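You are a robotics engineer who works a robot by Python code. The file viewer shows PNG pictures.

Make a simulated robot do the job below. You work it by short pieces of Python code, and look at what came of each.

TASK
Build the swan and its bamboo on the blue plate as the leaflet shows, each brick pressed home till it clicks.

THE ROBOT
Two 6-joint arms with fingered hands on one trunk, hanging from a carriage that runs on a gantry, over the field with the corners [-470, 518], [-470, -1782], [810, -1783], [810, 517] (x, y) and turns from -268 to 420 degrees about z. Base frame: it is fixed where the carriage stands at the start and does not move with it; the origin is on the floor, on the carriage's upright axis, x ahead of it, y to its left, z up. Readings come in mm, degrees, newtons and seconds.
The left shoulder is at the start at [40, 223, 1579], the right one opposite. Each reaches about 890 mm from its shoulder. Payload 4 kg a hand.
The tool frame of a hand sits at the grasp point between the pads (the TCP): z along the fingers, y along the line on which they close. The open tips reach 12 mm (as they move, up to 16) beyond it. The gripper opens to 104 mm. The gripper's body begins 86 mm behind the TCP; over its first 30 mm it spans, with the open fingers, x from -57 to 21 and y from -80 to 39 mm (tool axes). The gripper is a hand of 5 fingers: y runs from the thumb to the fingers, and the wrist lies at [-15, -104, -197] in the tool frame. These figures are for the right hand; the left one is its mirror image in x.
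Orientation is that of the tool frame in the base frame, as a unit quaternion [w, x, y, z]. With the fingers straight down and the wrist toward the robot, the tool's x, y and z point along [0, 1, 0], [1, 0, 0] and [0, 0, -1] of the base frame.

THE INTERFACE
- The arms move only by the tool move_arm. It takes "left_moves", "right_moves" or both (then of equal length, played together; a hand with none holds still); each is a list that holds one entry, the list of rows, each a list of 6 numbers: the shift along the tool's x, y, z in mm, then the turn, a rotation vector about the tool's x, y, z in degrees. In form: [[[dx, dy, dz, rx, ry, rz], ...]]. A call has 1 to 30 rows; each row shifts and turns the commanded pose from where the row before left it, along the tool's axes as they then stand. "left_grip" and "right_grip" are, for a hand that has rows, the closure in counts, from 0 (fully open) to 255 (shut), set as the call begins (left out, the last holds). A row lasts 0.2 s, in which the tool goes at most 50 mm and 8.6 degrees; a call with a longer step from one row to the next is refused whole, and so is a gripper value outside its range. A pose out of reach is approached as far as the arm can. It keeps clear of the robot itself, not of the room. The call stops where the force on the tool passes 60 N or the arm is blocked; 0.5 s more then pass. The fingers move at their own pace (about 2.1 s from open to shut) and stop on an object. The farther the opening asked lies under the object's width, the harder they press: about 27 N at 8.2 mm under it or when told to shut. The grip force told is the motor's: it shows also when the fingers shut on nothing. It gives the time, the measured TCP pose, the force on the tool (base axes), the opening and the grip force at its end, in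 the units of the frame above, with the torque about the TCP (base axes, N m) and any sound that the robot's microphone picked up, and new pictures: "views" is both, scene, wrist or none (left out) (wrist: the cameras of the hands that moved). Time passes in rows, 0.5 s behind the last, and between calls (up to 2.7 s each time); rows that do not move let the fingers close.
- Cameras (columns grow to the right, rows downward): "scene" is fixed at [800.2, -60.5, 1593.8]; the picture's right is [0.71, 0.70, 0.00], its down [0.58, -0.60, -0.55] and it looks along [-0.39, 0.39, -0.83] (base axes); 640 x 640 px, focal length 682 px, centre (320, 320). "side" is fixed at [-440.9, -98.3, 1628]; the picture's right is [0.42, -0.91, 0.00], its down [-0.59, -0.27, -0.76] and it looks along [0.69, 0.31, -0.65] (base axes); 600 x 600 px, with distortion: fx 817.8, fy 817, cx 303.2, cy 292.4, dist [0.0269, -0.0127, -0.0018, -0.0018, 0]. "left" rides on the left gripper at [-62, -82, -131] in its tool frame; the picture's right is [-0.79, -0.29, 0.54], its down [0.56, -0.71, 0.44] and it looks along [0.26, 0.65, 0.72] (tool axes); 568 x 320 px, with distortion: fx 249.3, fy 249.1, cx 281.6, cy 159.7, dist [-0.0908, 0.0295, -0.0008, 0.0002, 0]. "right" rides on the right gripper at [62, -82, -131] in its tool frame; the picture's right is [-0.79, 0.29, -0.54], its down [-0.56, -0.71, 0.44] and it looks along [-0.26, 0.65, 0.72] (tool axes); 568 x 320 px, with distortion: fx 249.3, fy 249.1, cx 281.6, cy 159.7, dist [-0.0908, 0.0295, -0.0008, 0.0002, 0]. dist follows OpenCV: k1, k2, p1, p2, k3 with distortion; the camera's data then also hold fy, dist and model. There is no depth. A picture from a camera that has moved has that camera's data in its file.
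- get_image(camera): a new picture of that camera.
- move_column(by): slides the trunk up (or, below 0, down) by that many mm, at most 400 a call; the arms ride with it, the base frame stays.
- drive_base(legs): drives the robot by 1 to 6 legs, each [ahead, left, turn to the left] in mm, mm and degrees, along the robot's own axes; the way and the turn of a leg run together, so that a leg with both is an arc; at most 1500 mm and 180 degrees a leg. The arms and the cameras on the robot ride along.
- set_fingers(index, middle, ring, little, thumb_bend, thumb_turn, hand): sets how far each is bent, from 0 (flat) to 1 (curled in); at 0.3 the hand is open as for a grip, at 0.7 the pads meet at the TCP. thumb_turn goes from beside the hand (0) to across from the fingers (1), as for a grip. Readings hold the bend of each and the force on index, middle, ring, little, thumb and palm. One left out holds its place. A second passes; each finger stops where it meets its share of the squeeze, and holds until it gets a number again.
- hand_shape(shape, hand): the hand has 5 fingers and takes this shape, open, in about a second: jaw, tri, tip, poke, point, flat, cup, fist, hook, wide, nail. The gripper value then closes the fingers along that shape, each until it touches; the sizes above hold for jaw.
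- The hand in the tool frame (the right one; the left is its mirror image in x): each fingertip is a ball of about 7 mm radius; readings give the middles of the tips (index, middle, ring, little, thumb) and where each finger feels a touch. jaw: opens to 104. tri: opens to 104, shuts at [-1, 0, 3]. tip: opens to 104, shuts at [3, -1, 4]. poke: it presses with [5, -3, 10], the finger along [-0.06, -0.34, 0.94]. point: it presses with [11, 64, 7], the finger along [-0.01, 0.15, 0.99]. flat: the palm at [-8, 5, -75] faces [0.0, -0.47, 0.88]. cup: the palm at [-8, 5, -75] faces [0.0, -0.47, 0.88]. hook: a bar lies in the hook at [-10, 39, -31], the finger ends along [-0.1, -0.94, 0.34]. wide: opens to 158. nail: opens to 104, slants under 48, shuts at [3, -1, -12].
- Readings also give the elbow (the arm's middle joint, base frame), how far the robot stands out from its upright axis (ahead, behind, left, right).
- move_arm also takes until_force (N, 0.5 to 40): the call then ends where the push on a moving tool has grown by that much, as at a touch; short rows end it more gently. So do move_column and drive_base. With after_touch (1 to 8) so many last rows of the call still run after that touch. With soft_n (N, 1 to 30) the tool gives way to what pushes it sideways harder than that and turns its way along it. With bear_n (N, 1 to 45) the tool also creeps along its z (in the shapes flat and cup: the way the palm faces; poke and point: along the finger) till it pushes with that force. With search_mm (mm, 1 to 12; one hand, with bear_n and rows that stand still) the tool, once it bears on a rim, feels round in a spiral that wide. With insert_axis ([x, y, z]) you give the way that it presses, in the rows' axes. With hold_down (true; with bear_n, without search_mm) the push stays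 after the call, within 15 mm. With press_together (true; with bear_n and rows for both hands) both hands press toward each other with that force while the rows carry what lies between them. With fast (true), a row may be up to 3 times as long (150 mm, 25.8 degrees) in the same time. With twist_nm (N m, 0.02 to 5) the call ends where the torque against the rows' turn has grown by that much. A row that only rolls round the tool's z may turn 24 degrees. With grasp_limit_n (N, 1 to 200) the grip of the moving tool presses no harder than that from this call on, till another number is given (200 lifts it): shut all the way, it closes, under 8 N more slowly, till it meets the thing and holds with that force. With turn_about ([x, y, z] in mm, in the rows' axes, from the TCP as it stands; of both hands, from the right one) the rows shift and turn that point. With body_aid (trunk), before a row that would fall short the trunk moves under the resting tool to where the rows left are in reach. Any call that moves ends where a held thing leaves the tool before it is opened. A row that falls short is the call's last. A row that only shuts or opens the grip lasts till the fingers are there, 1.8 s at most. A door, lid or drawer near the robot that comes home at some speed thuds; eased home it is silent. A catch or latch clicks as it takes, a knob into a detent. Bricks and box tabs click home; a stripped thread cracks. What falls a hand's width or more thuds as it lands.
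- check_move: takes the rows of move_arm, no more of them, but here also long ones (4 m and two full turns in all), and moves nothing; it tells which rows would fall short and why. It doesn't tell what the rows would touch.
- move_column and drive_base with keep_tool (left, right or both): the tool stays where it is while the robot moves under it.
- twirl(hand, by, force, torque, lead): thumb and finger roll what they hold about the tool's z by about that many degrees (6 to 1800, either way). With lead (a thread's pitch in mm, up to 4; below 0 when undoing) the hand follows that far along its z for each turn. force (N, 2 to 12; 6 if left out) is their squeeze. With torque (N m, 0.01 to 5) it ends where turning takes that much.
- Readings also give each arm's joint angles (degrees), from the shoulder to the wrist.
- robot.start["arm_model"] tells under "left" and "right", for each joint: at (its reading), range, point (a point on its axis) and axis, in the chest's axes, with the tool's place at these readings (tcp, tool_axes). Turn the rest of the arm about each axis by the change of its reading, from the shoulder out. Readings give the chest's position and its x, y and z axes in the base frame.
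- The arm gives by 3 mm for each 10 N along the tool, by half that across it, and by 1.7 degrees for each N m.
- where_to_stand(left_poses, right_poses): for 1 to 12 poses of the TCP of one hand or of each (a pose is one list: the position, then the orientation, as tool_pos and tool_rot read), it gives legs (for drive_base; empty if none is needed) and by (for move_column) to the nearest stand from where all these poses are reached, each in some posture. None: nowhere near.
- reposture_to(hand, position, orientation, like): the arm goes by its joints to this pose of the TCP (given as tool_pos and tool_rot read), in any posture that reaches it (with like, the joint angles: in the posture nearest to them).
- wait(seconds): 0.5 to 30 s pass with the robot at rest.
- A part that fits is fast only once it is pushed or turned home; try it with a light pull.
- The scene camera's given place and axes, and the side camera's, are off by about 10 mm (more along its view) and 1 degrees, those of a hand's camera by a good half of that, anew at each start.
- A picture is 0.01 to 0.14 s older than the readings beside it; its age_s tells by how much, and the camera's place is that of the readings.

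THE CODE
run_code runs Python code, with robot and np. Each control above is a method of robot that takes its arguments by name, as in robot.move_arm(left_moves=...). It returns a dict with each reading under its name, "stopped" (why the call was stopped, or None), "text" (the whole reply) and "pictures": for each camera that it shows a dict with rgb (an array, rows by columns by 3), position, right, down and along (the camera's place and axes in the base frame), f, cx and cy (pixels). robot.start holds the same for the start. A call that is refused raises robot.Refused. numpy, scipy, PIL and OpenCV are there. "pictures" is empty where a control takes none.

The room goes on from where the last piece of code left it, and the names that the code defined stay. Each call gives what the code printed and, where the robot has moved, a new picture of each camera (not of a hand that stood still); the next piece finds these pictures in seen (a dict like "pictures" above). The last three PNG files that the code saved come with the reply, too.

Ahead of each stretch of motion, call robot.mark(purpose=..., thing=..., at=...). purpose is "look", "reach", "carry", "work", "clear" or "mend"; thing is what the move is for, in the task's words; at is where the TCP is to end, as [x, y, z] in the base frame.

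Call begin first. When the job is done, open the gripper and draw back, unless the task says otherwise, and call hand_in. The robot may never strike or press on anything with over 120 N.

Request:
begin()

```text
The code runs in /workdir/runs/start0.
t: 0.0
left_tool_pos: [296.2, 433.0, 1004.5]
left_tool_rot: [0.0, 0.707, 0.708, 0.0]
left_wrist_force: [0.2, -0.9, 0.2]
left_wrist_torque: [0.01, 0.01, -0.02]
left_width: 103.5
left_grip_force: 0.0
left_shape: jaw
left_bend: [0.3, 0.3, 0.3, 0.3, 0.3, 0.98]
left_finger forces: [0.0, 0.1, 0.0, 0.0, 0.1, 0.0]
left_fingertips: [[-11.3, 57.9, 3.2], [9.8, 59.0, 3.9], [31.0, 59.3, -0.1], [54.9, 55.9, -18.8], [0.3, -58.8, 1.6]]
left_joint angles: [-35.5, 34.8, 0.0, 105.9, 18.8, -31.8, 17.4]
left_elbow: [-102.4, 417.8, 1330.7]
right_tool_pos: [622.8, 16.6, 1011.5]
right_tool_rot: [0.001, 0.707, 0.708, 0.0]
right_wrist_force: [0.8, 0.0, 0.2]
right_wrist_torque: [0.01, 0.01, -0.01]
right_width: 103.8
right_grip_force: 0.0
right_shape: jaw
right_bend: [0.3, 0.3, 0.3, 0.3, 0.3, 0.98]
right_finger forces: [0.0, 0.0, 0.0, 0.0, 0.0, 0.0]
right_fingertips: [[10.6, 57.6, 3.2], [-9.7, 59.7, 4.4], [-30.9, 58.9, 0.3], [-54.8, 54.3, -18.1], [0.0, -59.3, 2.5]]
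right_joint angles: [33.6, -16.1, 0.0, 41.6, 155.0, 40.9, -161.6]
right_elbow: [246.9, -126.8, 1320.8]
trunk travel left (down, up): [-752.0, 48.0]
robot x, y, heading: [2.6, -0.5, -0.1]
stands out: [698.0, 171.0, 495.0, 292.0]
chest position: [-1.1, 0.2, 1577.4]
chest axes: [[1.0, 0.0, 0.0], [0.0, 1.0, 0.0], [0.0, 0.0, 1.0]]
at 0 s; pictures: scene, right, left, side
```

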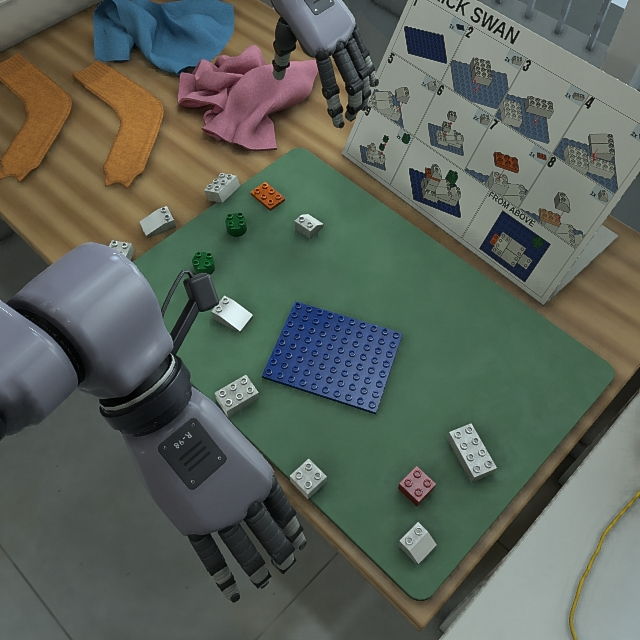

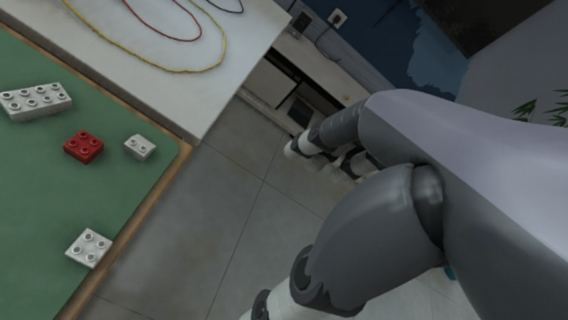

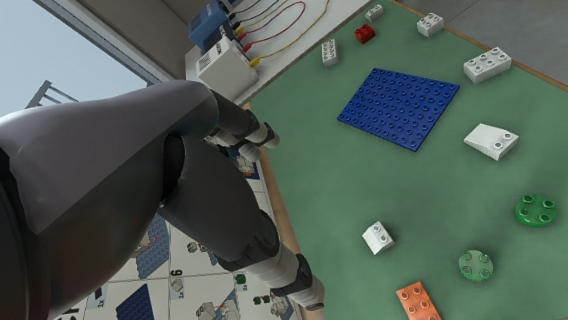

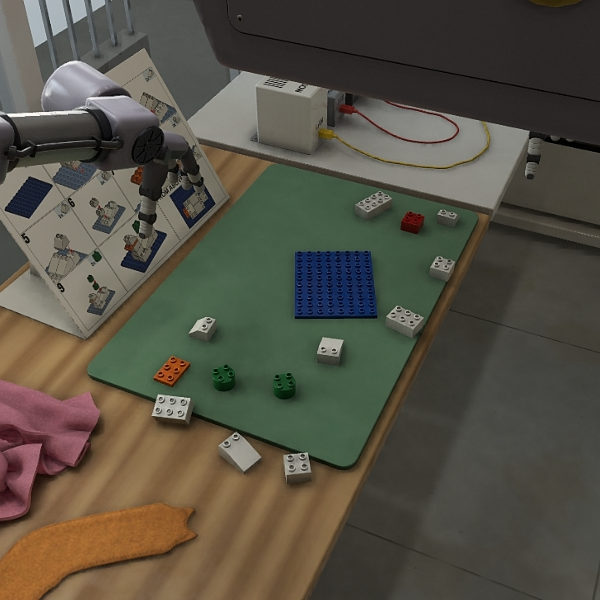

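```python
from PIL import Image
import cv2, json
print(robot.start.keys())
P=robot.start['pictures']
for k,v in P.items():
    print(k,{a:(b if a!='rgb' else b.shape) for a,b in v.items()})
def crop(img,box,s,name):
    im=Image.fromarray(np.asarray(img)).crop(box)
    im=im.resize((int(im.width*s),int(im.height*s)),Image.LANCZOS); im.save(name)
crop(P['scene']['rgb'],(340,0,640,310),4,'a.png')
crop(P['side']['rgb'],(0,40,240,340),4,'b.png')
print(robot.start['arm_model'])
print([m for m in dir(robot) if not m.startswith('_')])
```

```text
dict_keys(['stopped', 'text', 't', 'left_tool_pos', 'left_tool_rot', 'left_wrist_force', 'left_wrist_torque', 'left_width', 'left_grip_force', 'left_shape', 'left_bend', 'left_finger forces', 'left_fingertips', 'left_joint angles', 'left_elbow', 'right_tool_pos', 'right_tool_rot', 'right_wrist_force', 'right_wrist_torque', 'right_width', 'right_grip_force', 'right_shape', 'right_bend', 'right_finger forces', 'right_fingertips', 'right_joint angles', 'right_elbow', 'trunk travel left (down, up)', 'robot x, y, heading', 'stands out', 'chest position', 'chest axes', 'pictures', 'arm_model'])
scene {'position': array([ 800.2,  -60.5, 1593.8]), 'right': array([0.714 , 0.7001, 0.    ]), 'down': array([ 0.5841, -0.5956, -0.5515]), 'along': array([-0.3861,  0.3937, -0.8342]), 'f': 681.5, 'cx': 320.0, 'cy': 320.0, 'age_s': 0.066, 'rgb': (640, 640, 3)}
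right {'position': array([ 540.9,   79.1, 1139.9]), 'right': array([ 0.2893, -0.7889,  0.5422]), 'down': array([-0.7056, -0.5585, -0.4361]), 'along': array([ 0.6469, -0.2564, -0.7183]), 'f': 249.3, 'cx': 281.6, 'cy': 159.7, 'fy': 249.1, 'dist': array([-0.0908,  0.0295, -0.0008,  0.0002,  0.    ]), 'model': 'radial', 'age_s': 0.024, 'rgb': (320, 568, 3)}
left {'position': array([ 213. ,  370.2, 1136.3]), 'right': array([-0.2878, -0.7888, -0.5432]), 'down': array([-0.7056,  0.5581, -0.4365]), 'along': array([ 0.6474,  0.2576, -0.7173]), 'f': 249.3, 'cx': 281.6, 'cy': 159.7, 'fy': 249.1, 'dist': array([-0.0908,  0.0295, -0.0008,  0.0002,  0.    ]), 'model': 'radial', 'age_s': 0.034, 'rgb': (320, 568, 3)}
side {'position': array([-440.9,  -98.3, 1628. ]), 'right': array([ 0.4162, -0.9093,  0.    ]), 'down': array([-0.5947, -0.2722, -0.7565]), 'along': array([ 0.6878,  0.3148, -0.654 ]), 'f': 817.8, 'cx': 303.2, 'cy': 292.4, 'fy': 817.0, 'dist': array([ 0.0269, -0.0127, -0.0018, -0.0018,  0.    ]), 'model': 'radial', 'age_s': 0.109, 'rgb': (600, 600, 3)}
{'left': {'at': [-35.5, 34.83, 0.0, 105.93, 18.84, -31.83, 17.42], 'range': [[-66.0, 170.0], [-23.0, 147.0], [0.0, 0.0], [2.0, 144.0], [-164.0, 164.0], [-115.0, 115.0], [-172.0, 172.0]], 'point': [[40.0, 152.3, 0.0], [40.0, 223.0, 0.0], [-9.2, 282.0, -69.0], [-99.4, 419.5, -247.5], [-16.2, 420.7, -308.9], [190.6, 447.5, -376.3], [223.7, 447.5, -420.2]], 'axis': [[0.0, -1.0, 0.0], [0.8141, 0.0, -0.5807], [0.0, 0.0, 0.0], [-0.3316, -0.8208, -0.465], [-0.9137, 0.1567, 0.375], [-0.238, -0.9542, -0.1811], [-0.6025, -0.0012, 0.7981]], 'slides': [False, False, False, False, False, False, False], 'tcp': [295.2, 432.7, -573.5], 'tool_axes': [[-0.001, 1.0, 0.0007], [1.0, 0.001, 0.0008], [0.0008, 0.0007, -1.0]]}, 'right': {'at': [33.64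, -16.07, 0.0, 41.6, 155.01, 40.86, -161.55], 'range': [[-66.0, 170.0], [-23.0, 147.0], [0.0, 0.0], [2.0, 144.0], [-164.0, 164.0], [-115.0, 115.0], [-172.0, 172.0]], 'point': [[40.0, -152.4, 0.0], [40.0, -223.0, 0.0], [95.0, -194.4, -82.6], [248.4, -127.7, -258.5], [334.2, -101.7, -309.9], [518.1, 1.2, -370.2], [551.2, 1.2, -414.2]], 'axis': [[0.0, -1.0, 0.0], [-0.8325, 0.0, -0.554], [0.0, 0.0, 0.0], [0.1534, -0.9609, -0.2305], [0.9508, 0.2071, -0.2305], [-0.2528, 0.9486, -0.1905], [0.6019, 0.0, -0.7986]], 'slides': [False, False, False, False, False, False, False], 'tcp': [622.5, 16.2, -567.5], 'tool_axes': [[0.0, 1.0, -0.0001], [1.0, 0.0, 0.0001], [0.0001, -0.0001, -1.0]]}}
['Refused', 'start']
at 0 s; pictures: a.png, b.png
```

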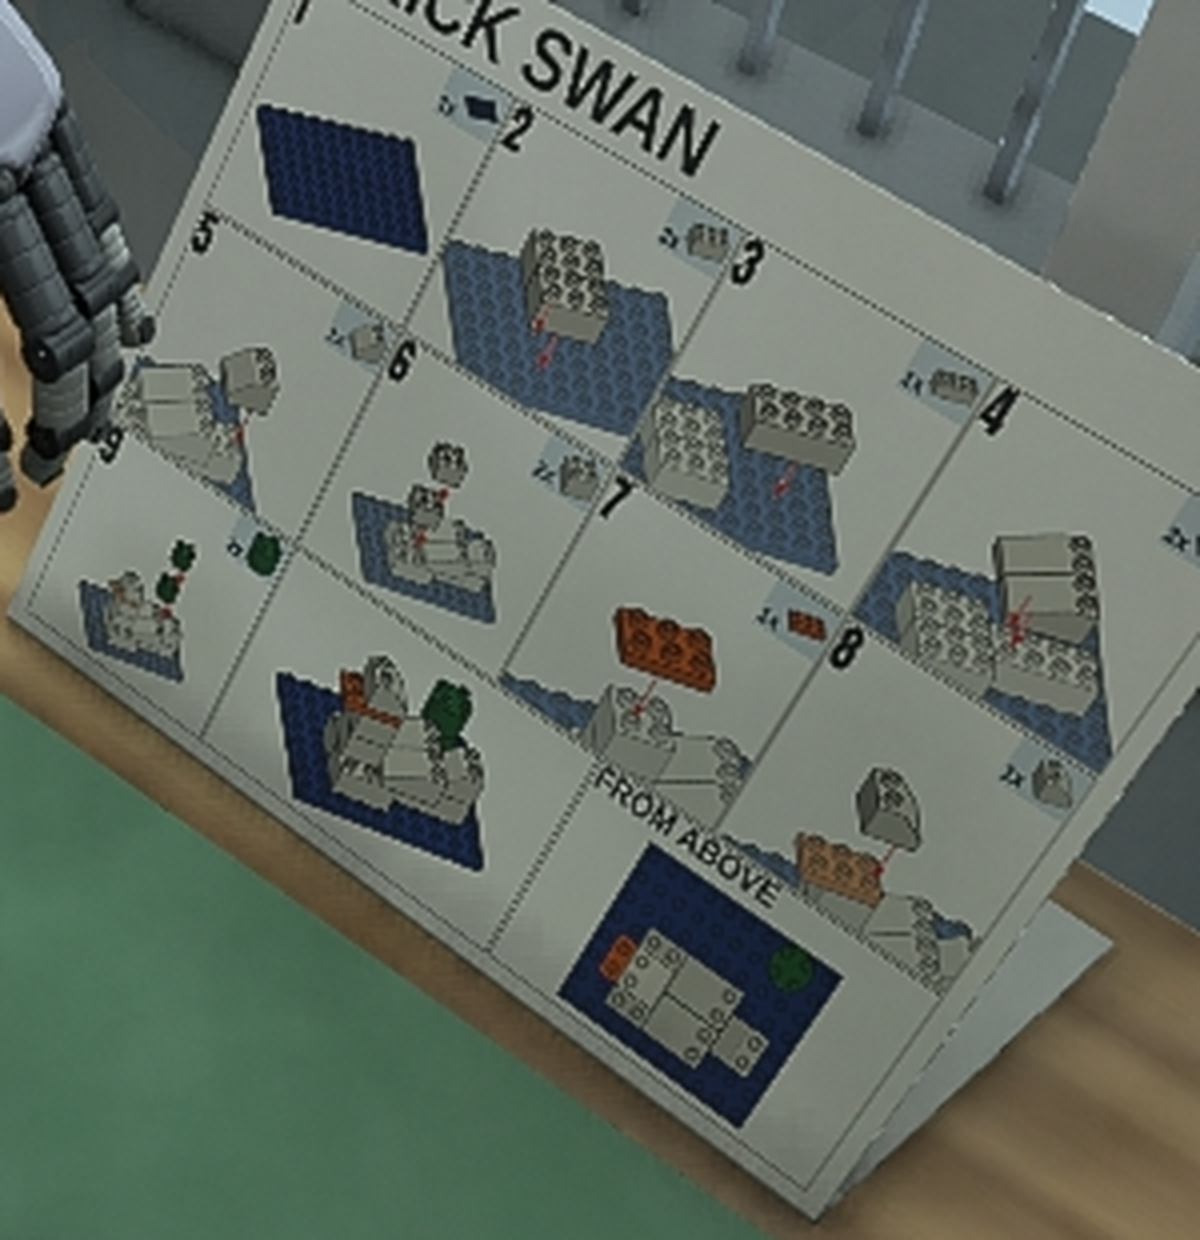

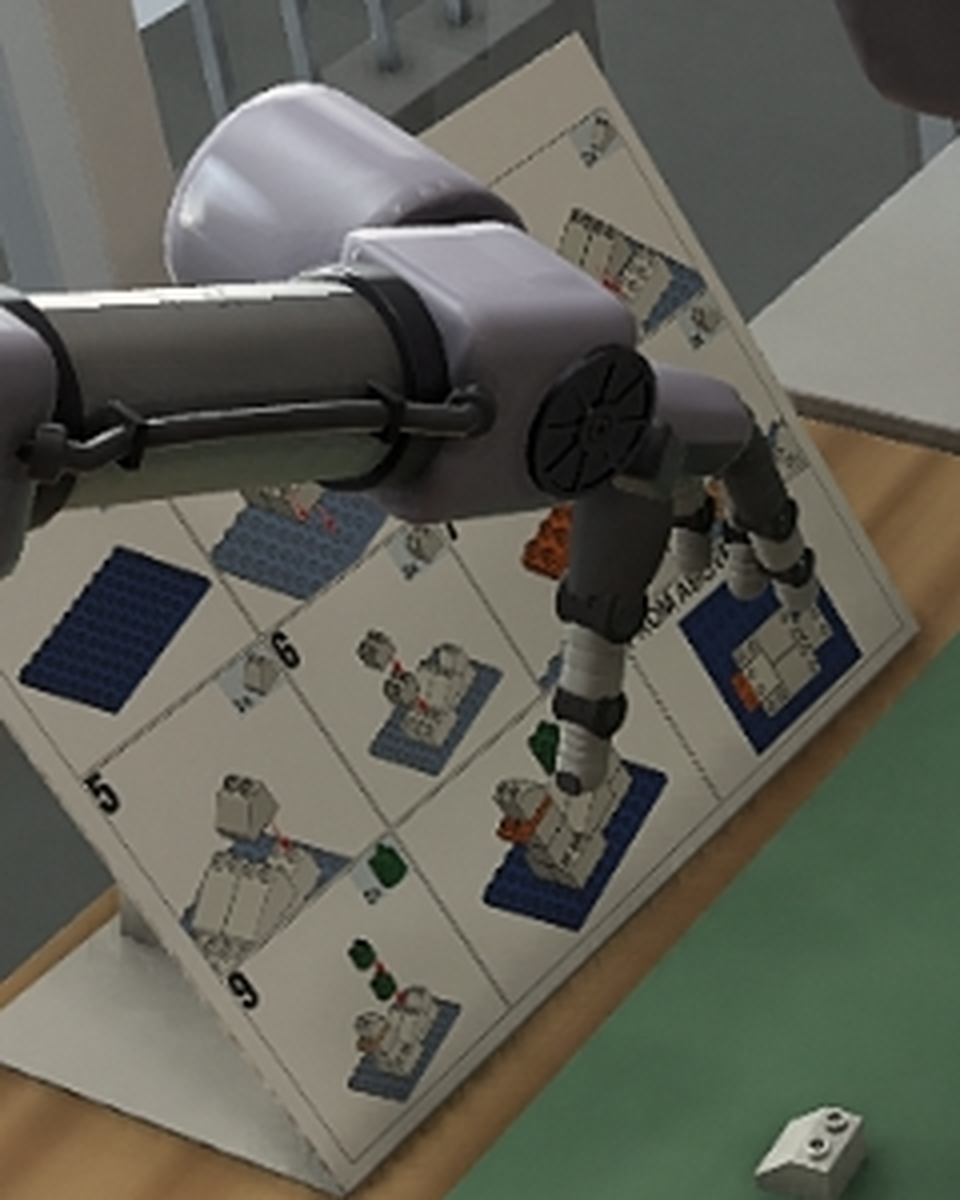

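```python
def getim(cam,n=1):
    ims=[]
    for i in range(n):
        r=robot.get_image(camera=cam)
        p=r['pictures'][cam]
        ims.append(p['rgb'].astype(np.float32))
    p=dict(p); p['rgb']=np.clip(np.mean(ims,0),0,255).astype(np.uint8); p['f32']=np.mean(ims,0)
    return p
r=robot.get_image(camera='scene'); print(r.keys(), r['text'])
S0=getim('scene',8); D0=getim('side',8); L0=getim('left',8); R0=getim('right',8)
print(np.std(r['pictures']['scene']['rgb'].astype(float)-S0['f32']))
crop(S0['rgb'],(340,0,640,310),4,'a.png')
crop(S0['rgb'],(90,150,350,430),4,'b.png')
crop(S0['rgb'],(250,280,520,580),4,'c.png')
```

```text
dict_keys(['stopped', 'text', 'taken', 'pictures']) taken
0.8118780942137571
at 0 s; pictures: a.png, b.png, c.png
```

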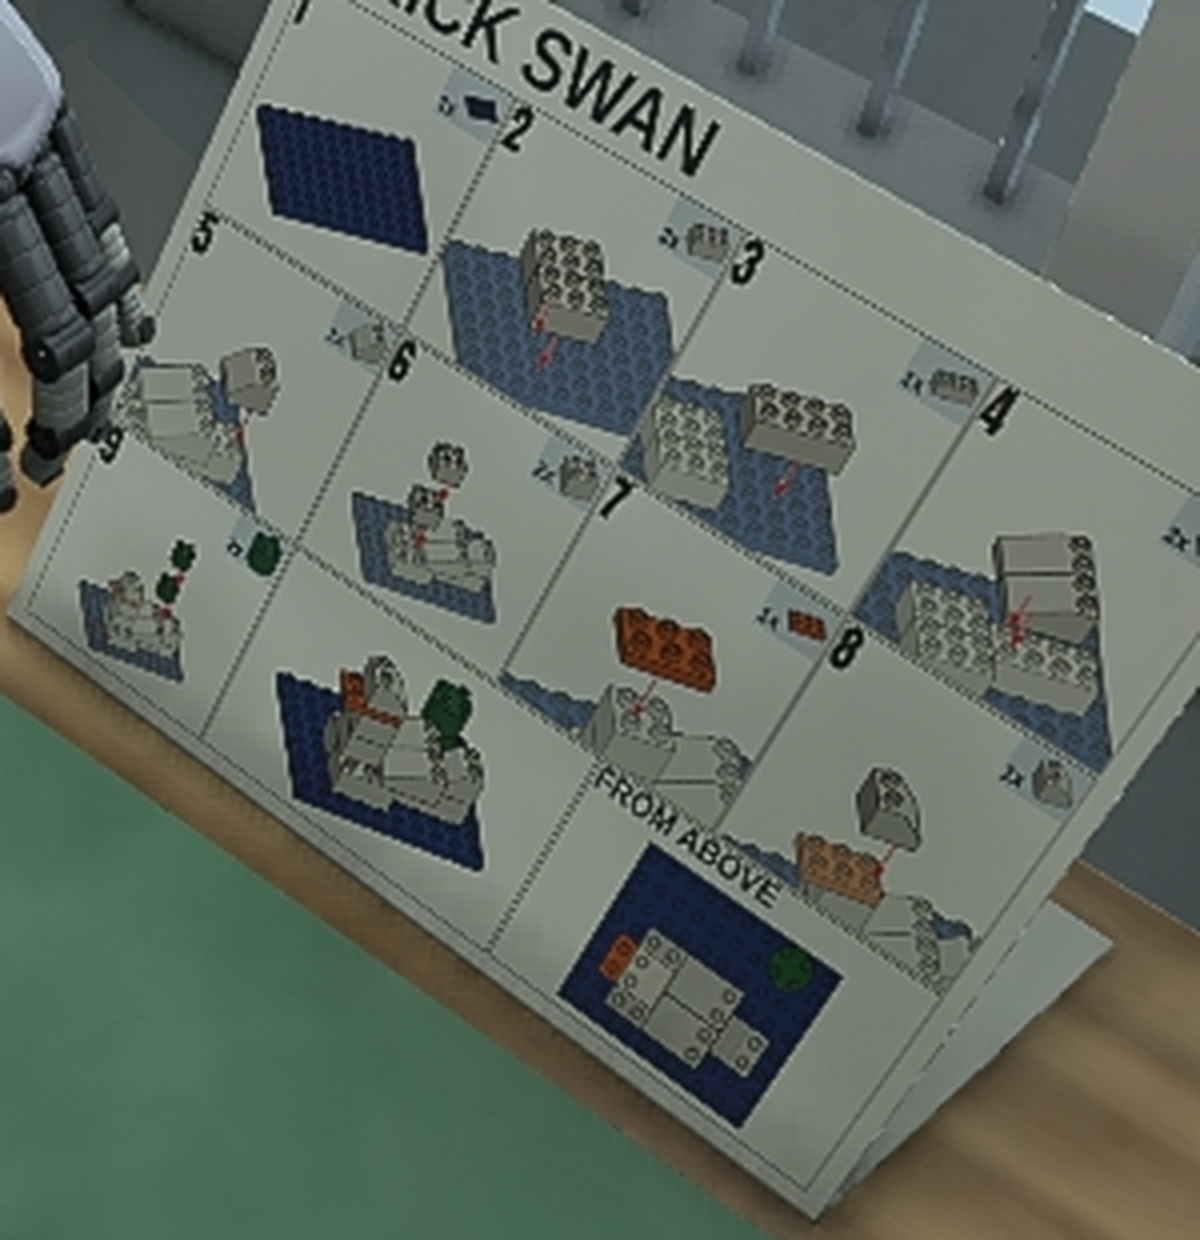

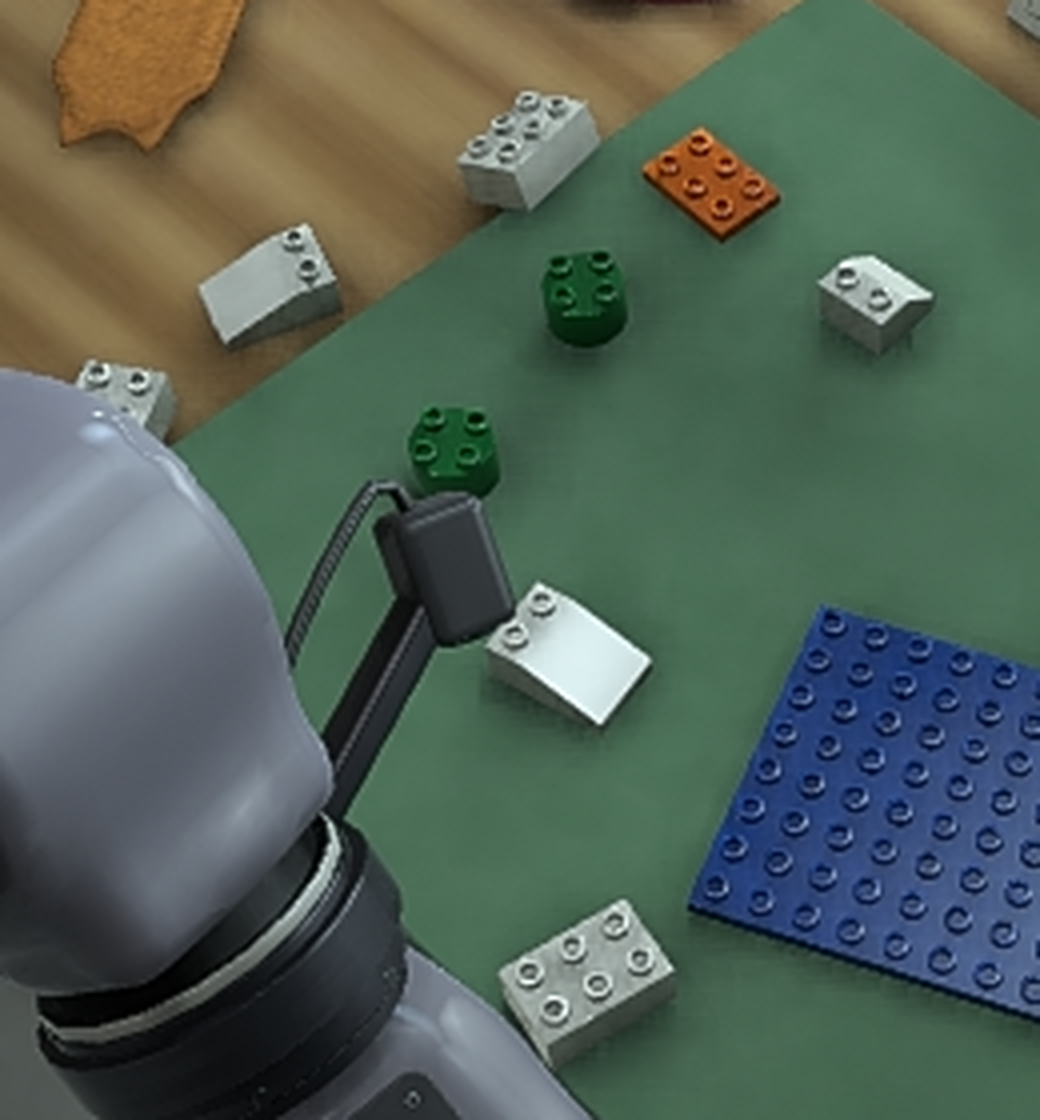

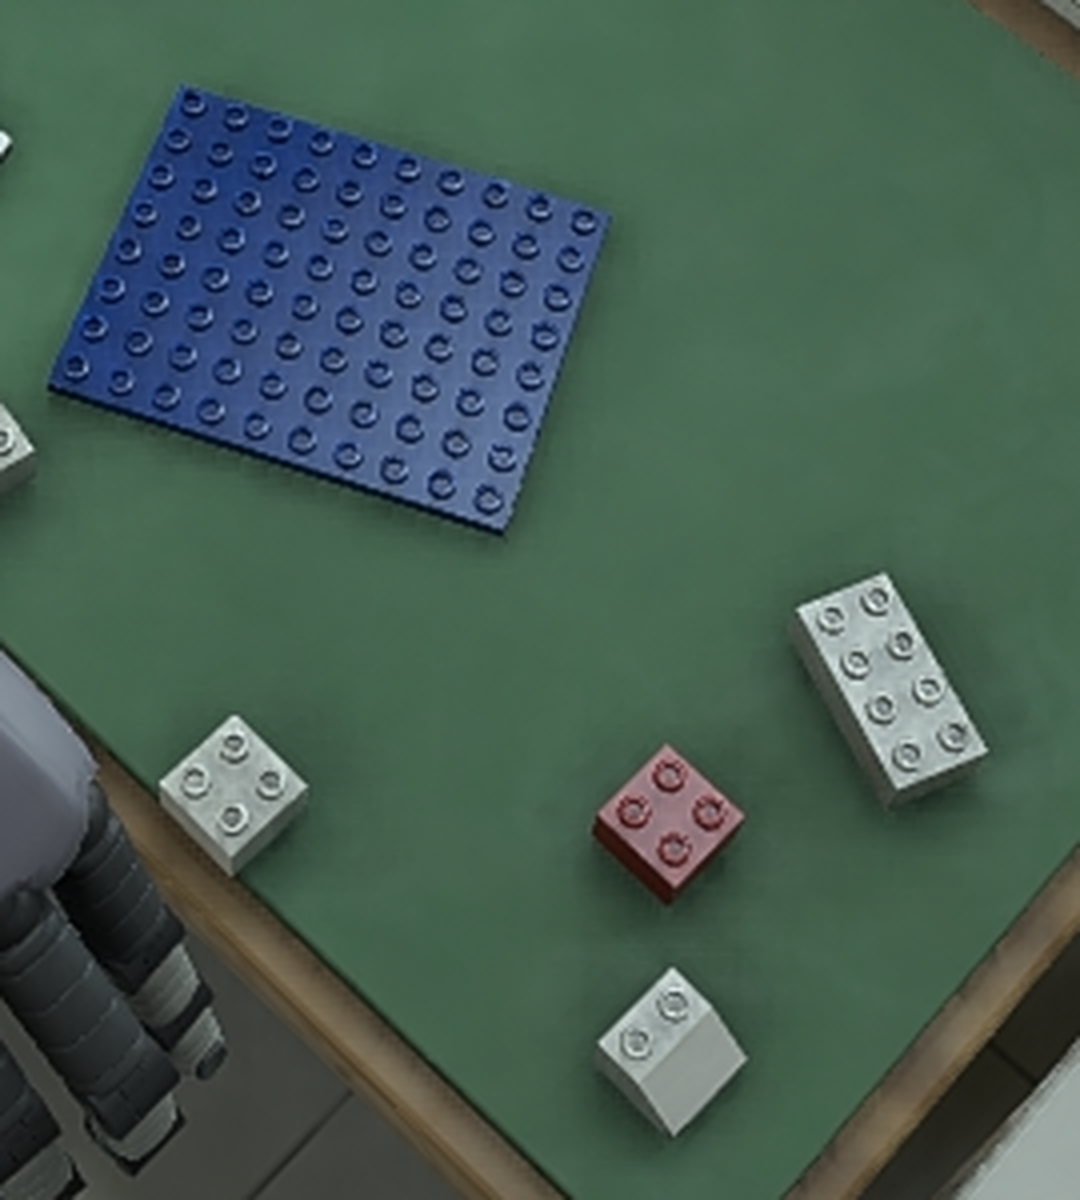

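```python
from scipy.spatial.transform import Rotation as Rot
from scipy.optimize import least_squares
def KD(p):
    K=np.array([[p['f'],0,p['cx']],[0,p.get('fy',p['f']),p['cy']],[0,0,1.]])
    d=np.array(p.get('dist',np.zeros(5)),float)
    return K,d
def Rcam(p):
    R=np.array([p['right'],p['down'],p['along']]).T
    u,s,vt=np.linalg.svd(R); return u@vt
def ray(p,uv):
    K,d=KD(p)
    uv=np.array(uv,float).reshape(-1,1,2)
    n=cv2.undistortPointsIter(uv,K,d,None,None,(3,50,1e-9)).reshape(-1,2)
    v=np.c_[n,np.ones(len(n))]@Rcam(p).T
    return v/np.linalg.norm(v,axis=1)[:,None]
def proj(p,X):
    K,d=KD(p)
    X=np.array(X,float).reshape(-1,3)
    Xc=(X-p['position'])@Rcam(p)
    x=Xc[:,0]/Xc[:,2]; y=Xc[:,1]/Xc[:,2]; r2=x*x+y*y
    k=1+d[0]*r2+d[1]*r2*r2+d[4]*r2**3
    xd=x*k+2*d[2]*x*y+d[3]*(r2+2*x*x); yd=y*k+d[2]*(r2+2*y*y)+2*d[3]*x*y
    return np.c_[K[0,0]*xd+K[0,2],K[1,1]*yd+K[1,2]]
def onz(p,uv,z):
    v=ray(p,uv); t=(z-p['position'][2])/v[:,2]
    return p['position']+v*t[:,None]
def tri(obs):
    A=np.zeros((3,3));b=np.zeros(3)
    for p,uv in obs:
        v=ray(p,uv)[0]; M=np.eye(3)-np.outer(v,v); A+=M; b+=M@p['position']
    X=np.linalg.solve(A,b)
    return X,[np.round(proj(p,X)[0]-uv,1) for p,uv in obs]
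sc=[(295.3,301.2),(402.5,333.5),(376,412.5),(262.3,376)]
sd=[(294.5,317),(295.5,251),(371,251),(376.5,316.5)]
lf=[(337,119),(374,68),(460,85),(416,150)]
for a,b,c in zip(sc,sd,lf):
    print(tri([(S0,a),(D0,b)]), tri([(S0,a),(D0,b),(L0,c)]))
# leaflet rectification
src=np.float32([[340+28/4,607/4],[340+806/4,1190/4],[340+1200/4,497/4],[340+304/4,-22/4]])
crop(D0['rgb'],(130,170,490,500),3.3,'b.png')
crop(L0['rgb'],(0,0,568,320),2.5,'c.png')
src=np.float32([[340+28/4,607/4],[340+806/4,1190/4],[340+994/4,381/4],[340+511/4,103/4]])
dst=np.float32([[0,900],[1600,900],[1200,0],[400,0]])
dst[:,1]*=4/3
H=cv2.getPerspectiveTransform(src,dst+np.float32([20,40]))
w=cv2.warpPerspective(S0['rgb'],H,(1640,1280),flags=cv2.INTER_CUBIC)
w=np.clip(w.astype(float)*1.6,0,255).astype(np.uint8)
Image.fromarray(w).save('a.png')
```

```text
(array([384.22801146, 303.62059048, 793.45928723]), [array([-4.8,  5.8]), array([-5.8, -4. ])]) (array([415.00040237, 320.82636561, 825.4864645 ]), [array([18.9, -1.8]), array([ -7.6, -35.1]), array([52.1, 15.9])])
(array([529.78788271, 368.76889841, 795.83570165]), [array([-4.5,  5.7]), array([-4.8, -3.6])]) (array([517.3843931 , 323.59550965, 840.67769709]), [array([-31.1,   2.9]), array([ 17.2, -14.3]), array([-24.4,  22.5])])
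(array([582.85151984, 255.09762765, 793.91530302]), [array([-4.8,  5.7]), array([-4.9, -3.1])]) (array([527.49383422, 226.61190037, 796.14744671]), [array([-51.1,  -8. ]), array([-0.8, 19.6]), array([-56.2, -15.7])])
(array([437.76299737, 190.3040946 , 790.99366704]), [array([-4.7,  5.3]), array([-5.4, -3. ])]) (array([434.37722182, 230.52012197, 748.33668234]), [array([17. ,  0.2]), array([-31.6,  11.2]), array([ 25.9, -30.8])])
at 0 s; pictures: b.png, c.png, a.png
```

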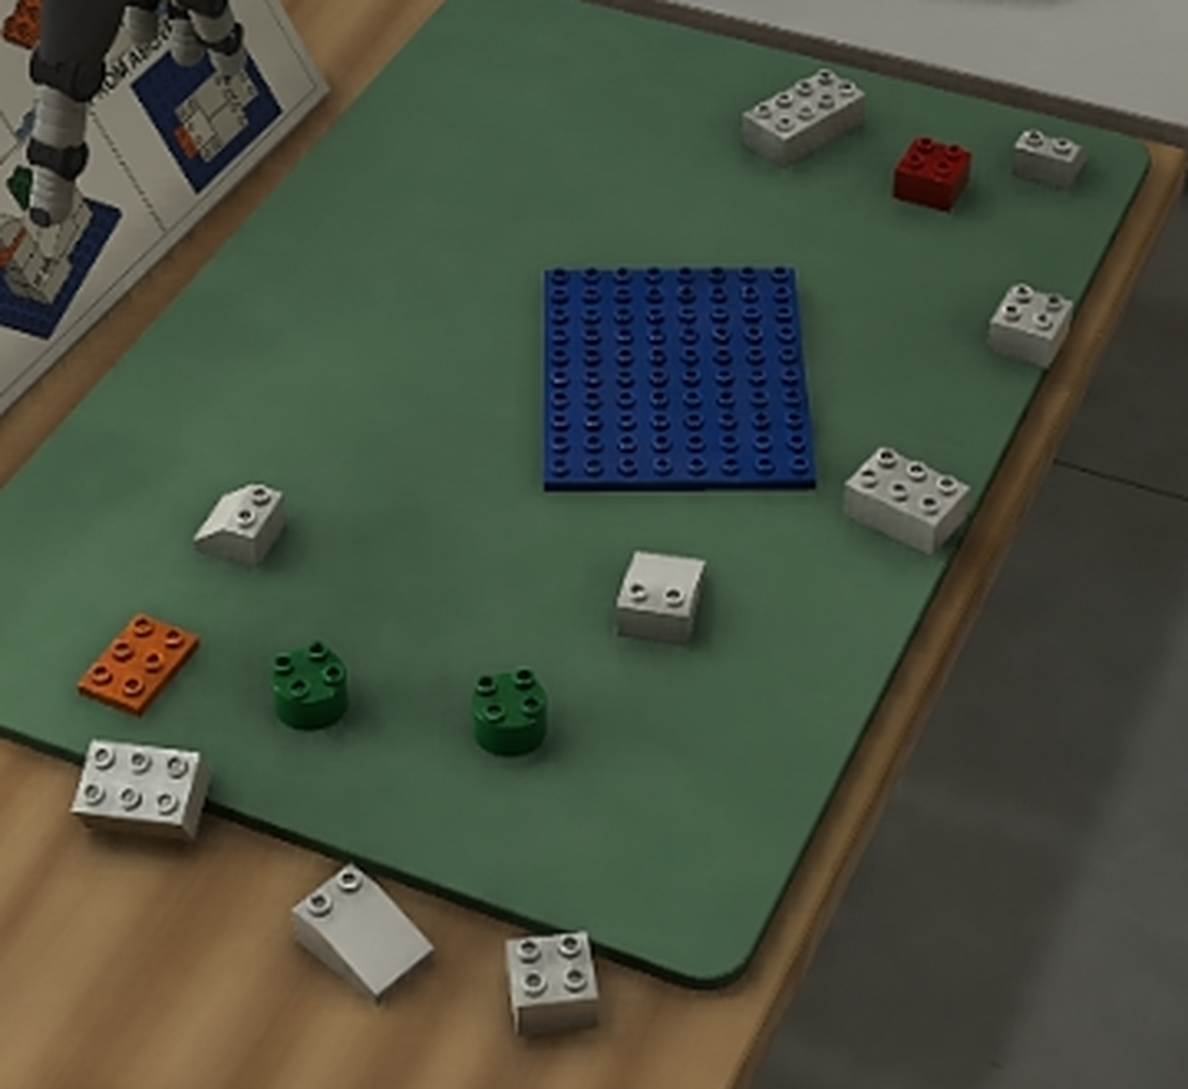

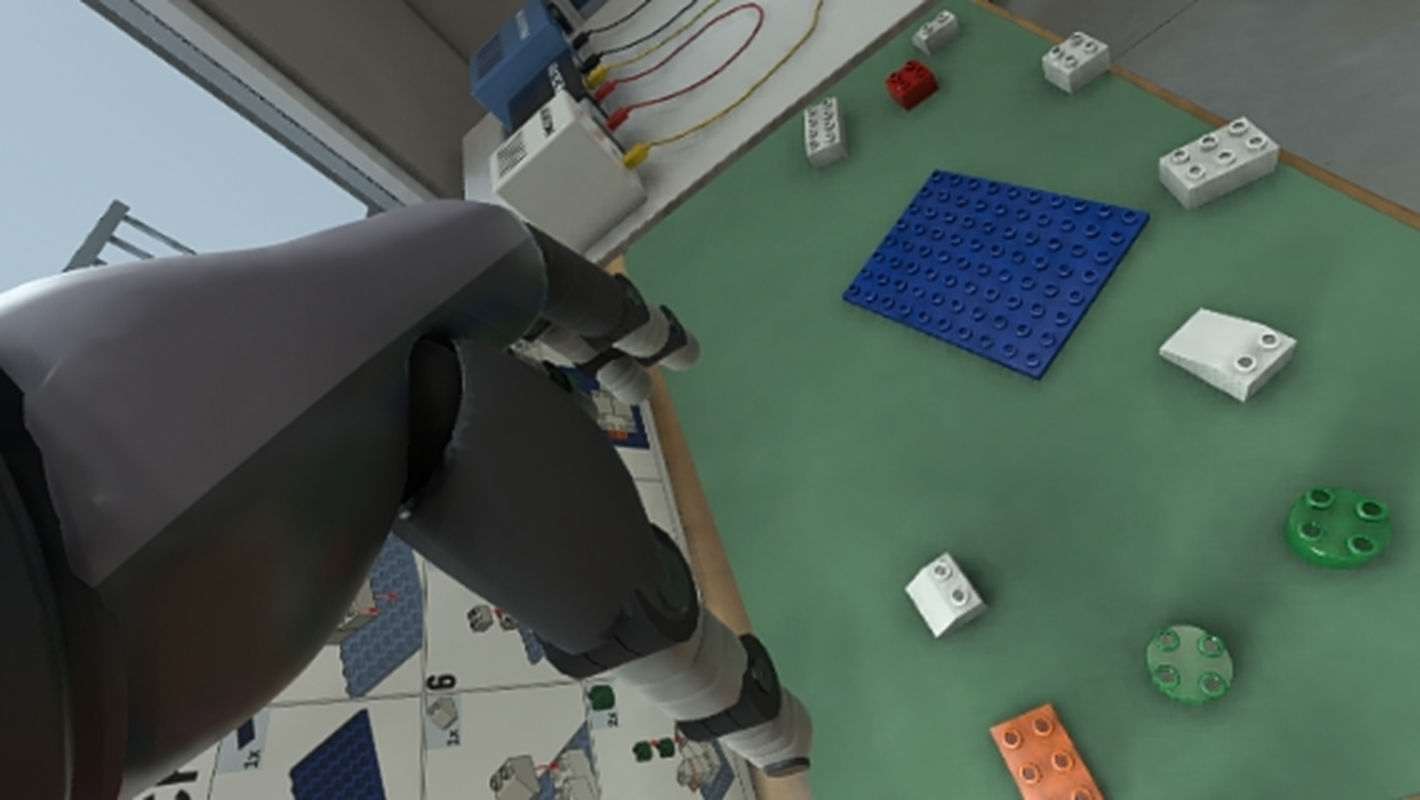

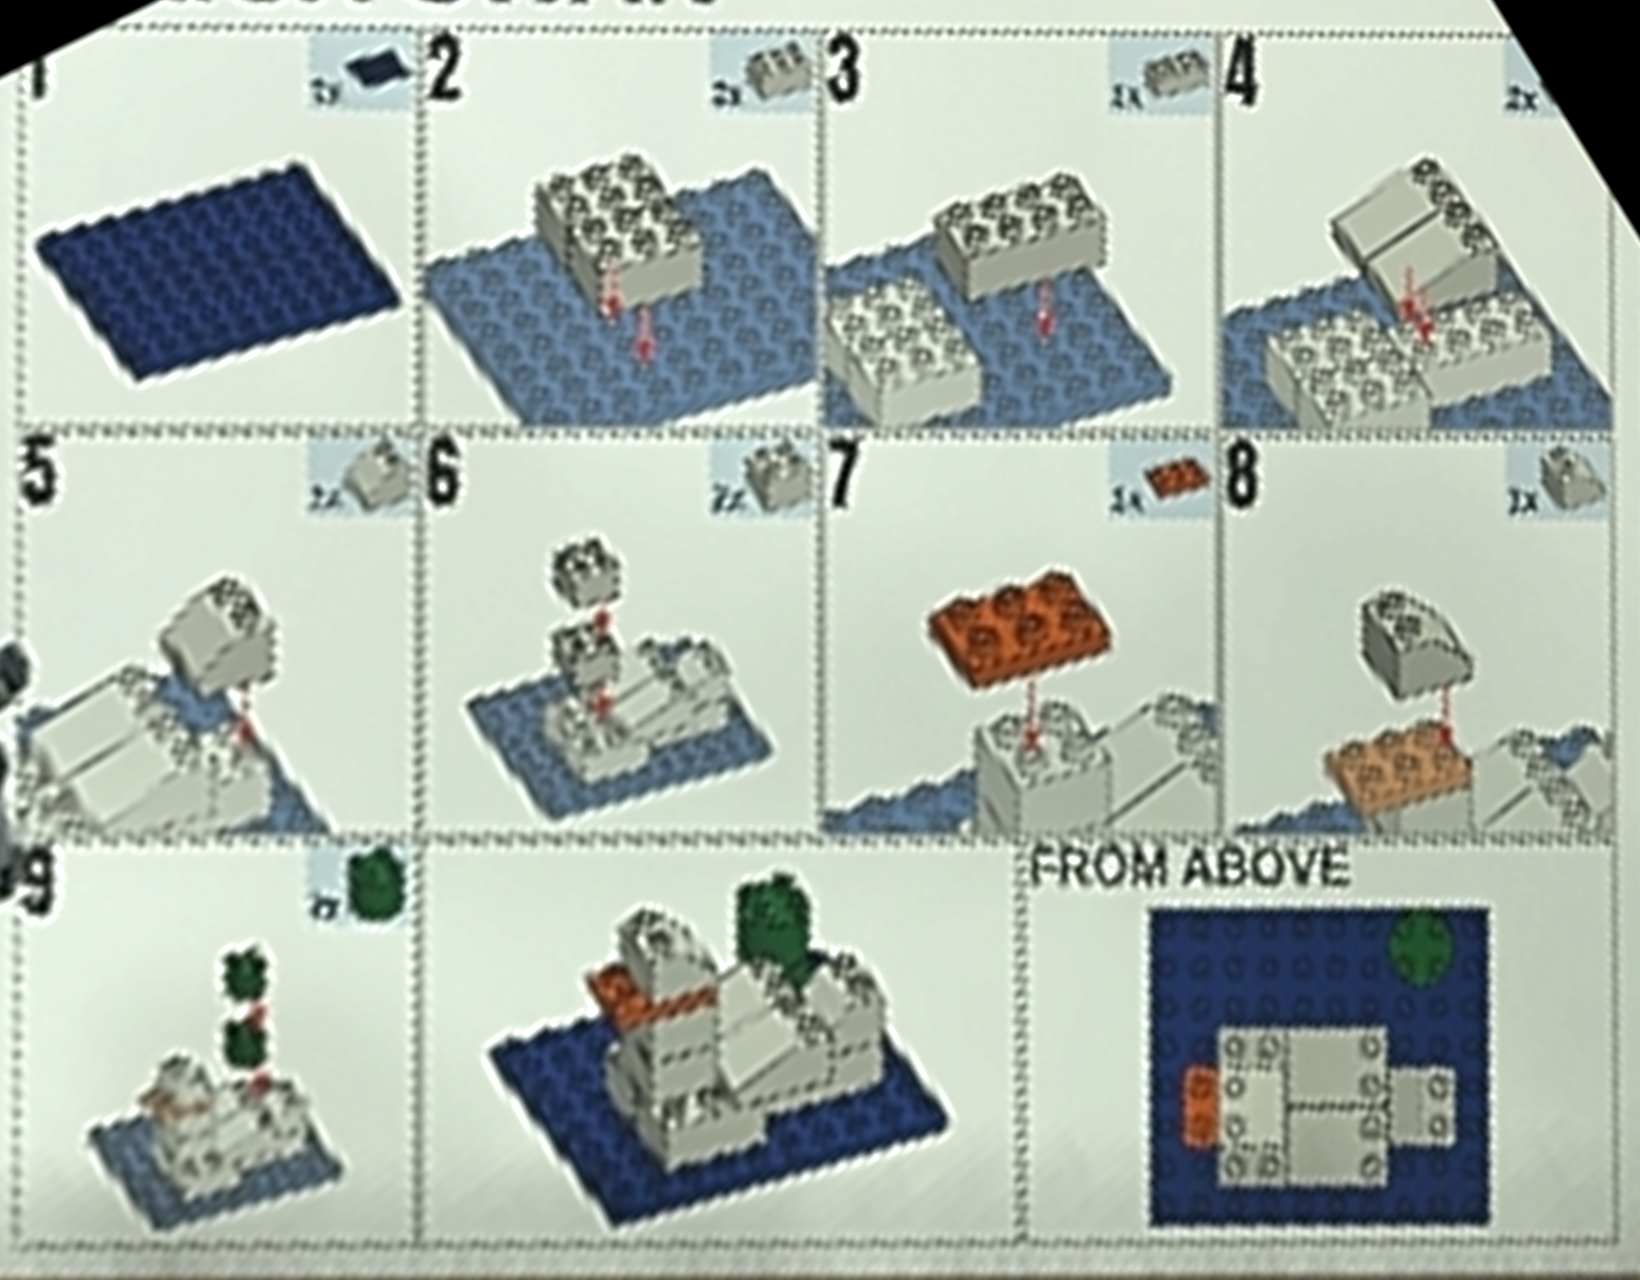

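```python
import time, os
print(os.cpu_count())
Image.fromarray(w).crop((420,840,1620,1250)).resize((1800,615),Image.LANCZOS).save('a.png')
def tiles(lst,name,s=8,cols=4):
    ims=[]
    for img,(u,v),h in lst:
        im=Image.fromarray(np.asarray(img)).crop((int(u-h),int(v-h),int(u+h),int(v+h))).resize((int(2*h*s),int(2*h*s)),Image.BICUBIC); ims.append(im)
    W=max(i.width for i in ims); rows=(len(ims)+cols-1)//cols
    out=Image.new('RGB',(W*cols,W*rows))
    for k,i in enumerate(ims): out.paste(i,((k%cols)*W,(k//cols)*W))
    out.save(name)
tiles([(S0['rgb'],(157,221),25),(S0['rgb'],(232,313),25),(S0['rgb'],(308,225),25),(S0['rgb'],(418,542),25),
       (D0['rgb'],(240,452),25),(D0['rgb'],(330,350),25),(D0['rgb'],(203,328),25),(D0['rgb'],(447,217),25),
       (S0['rgb'],(268,195),25),(D0['rgb'],(172,371),25),(L0['rgb'],(378,238),25),(R0['rgb'],(140,148),25)],'b.png')
```

```text
2
at 0 s; pictures: a.png, b.png
```

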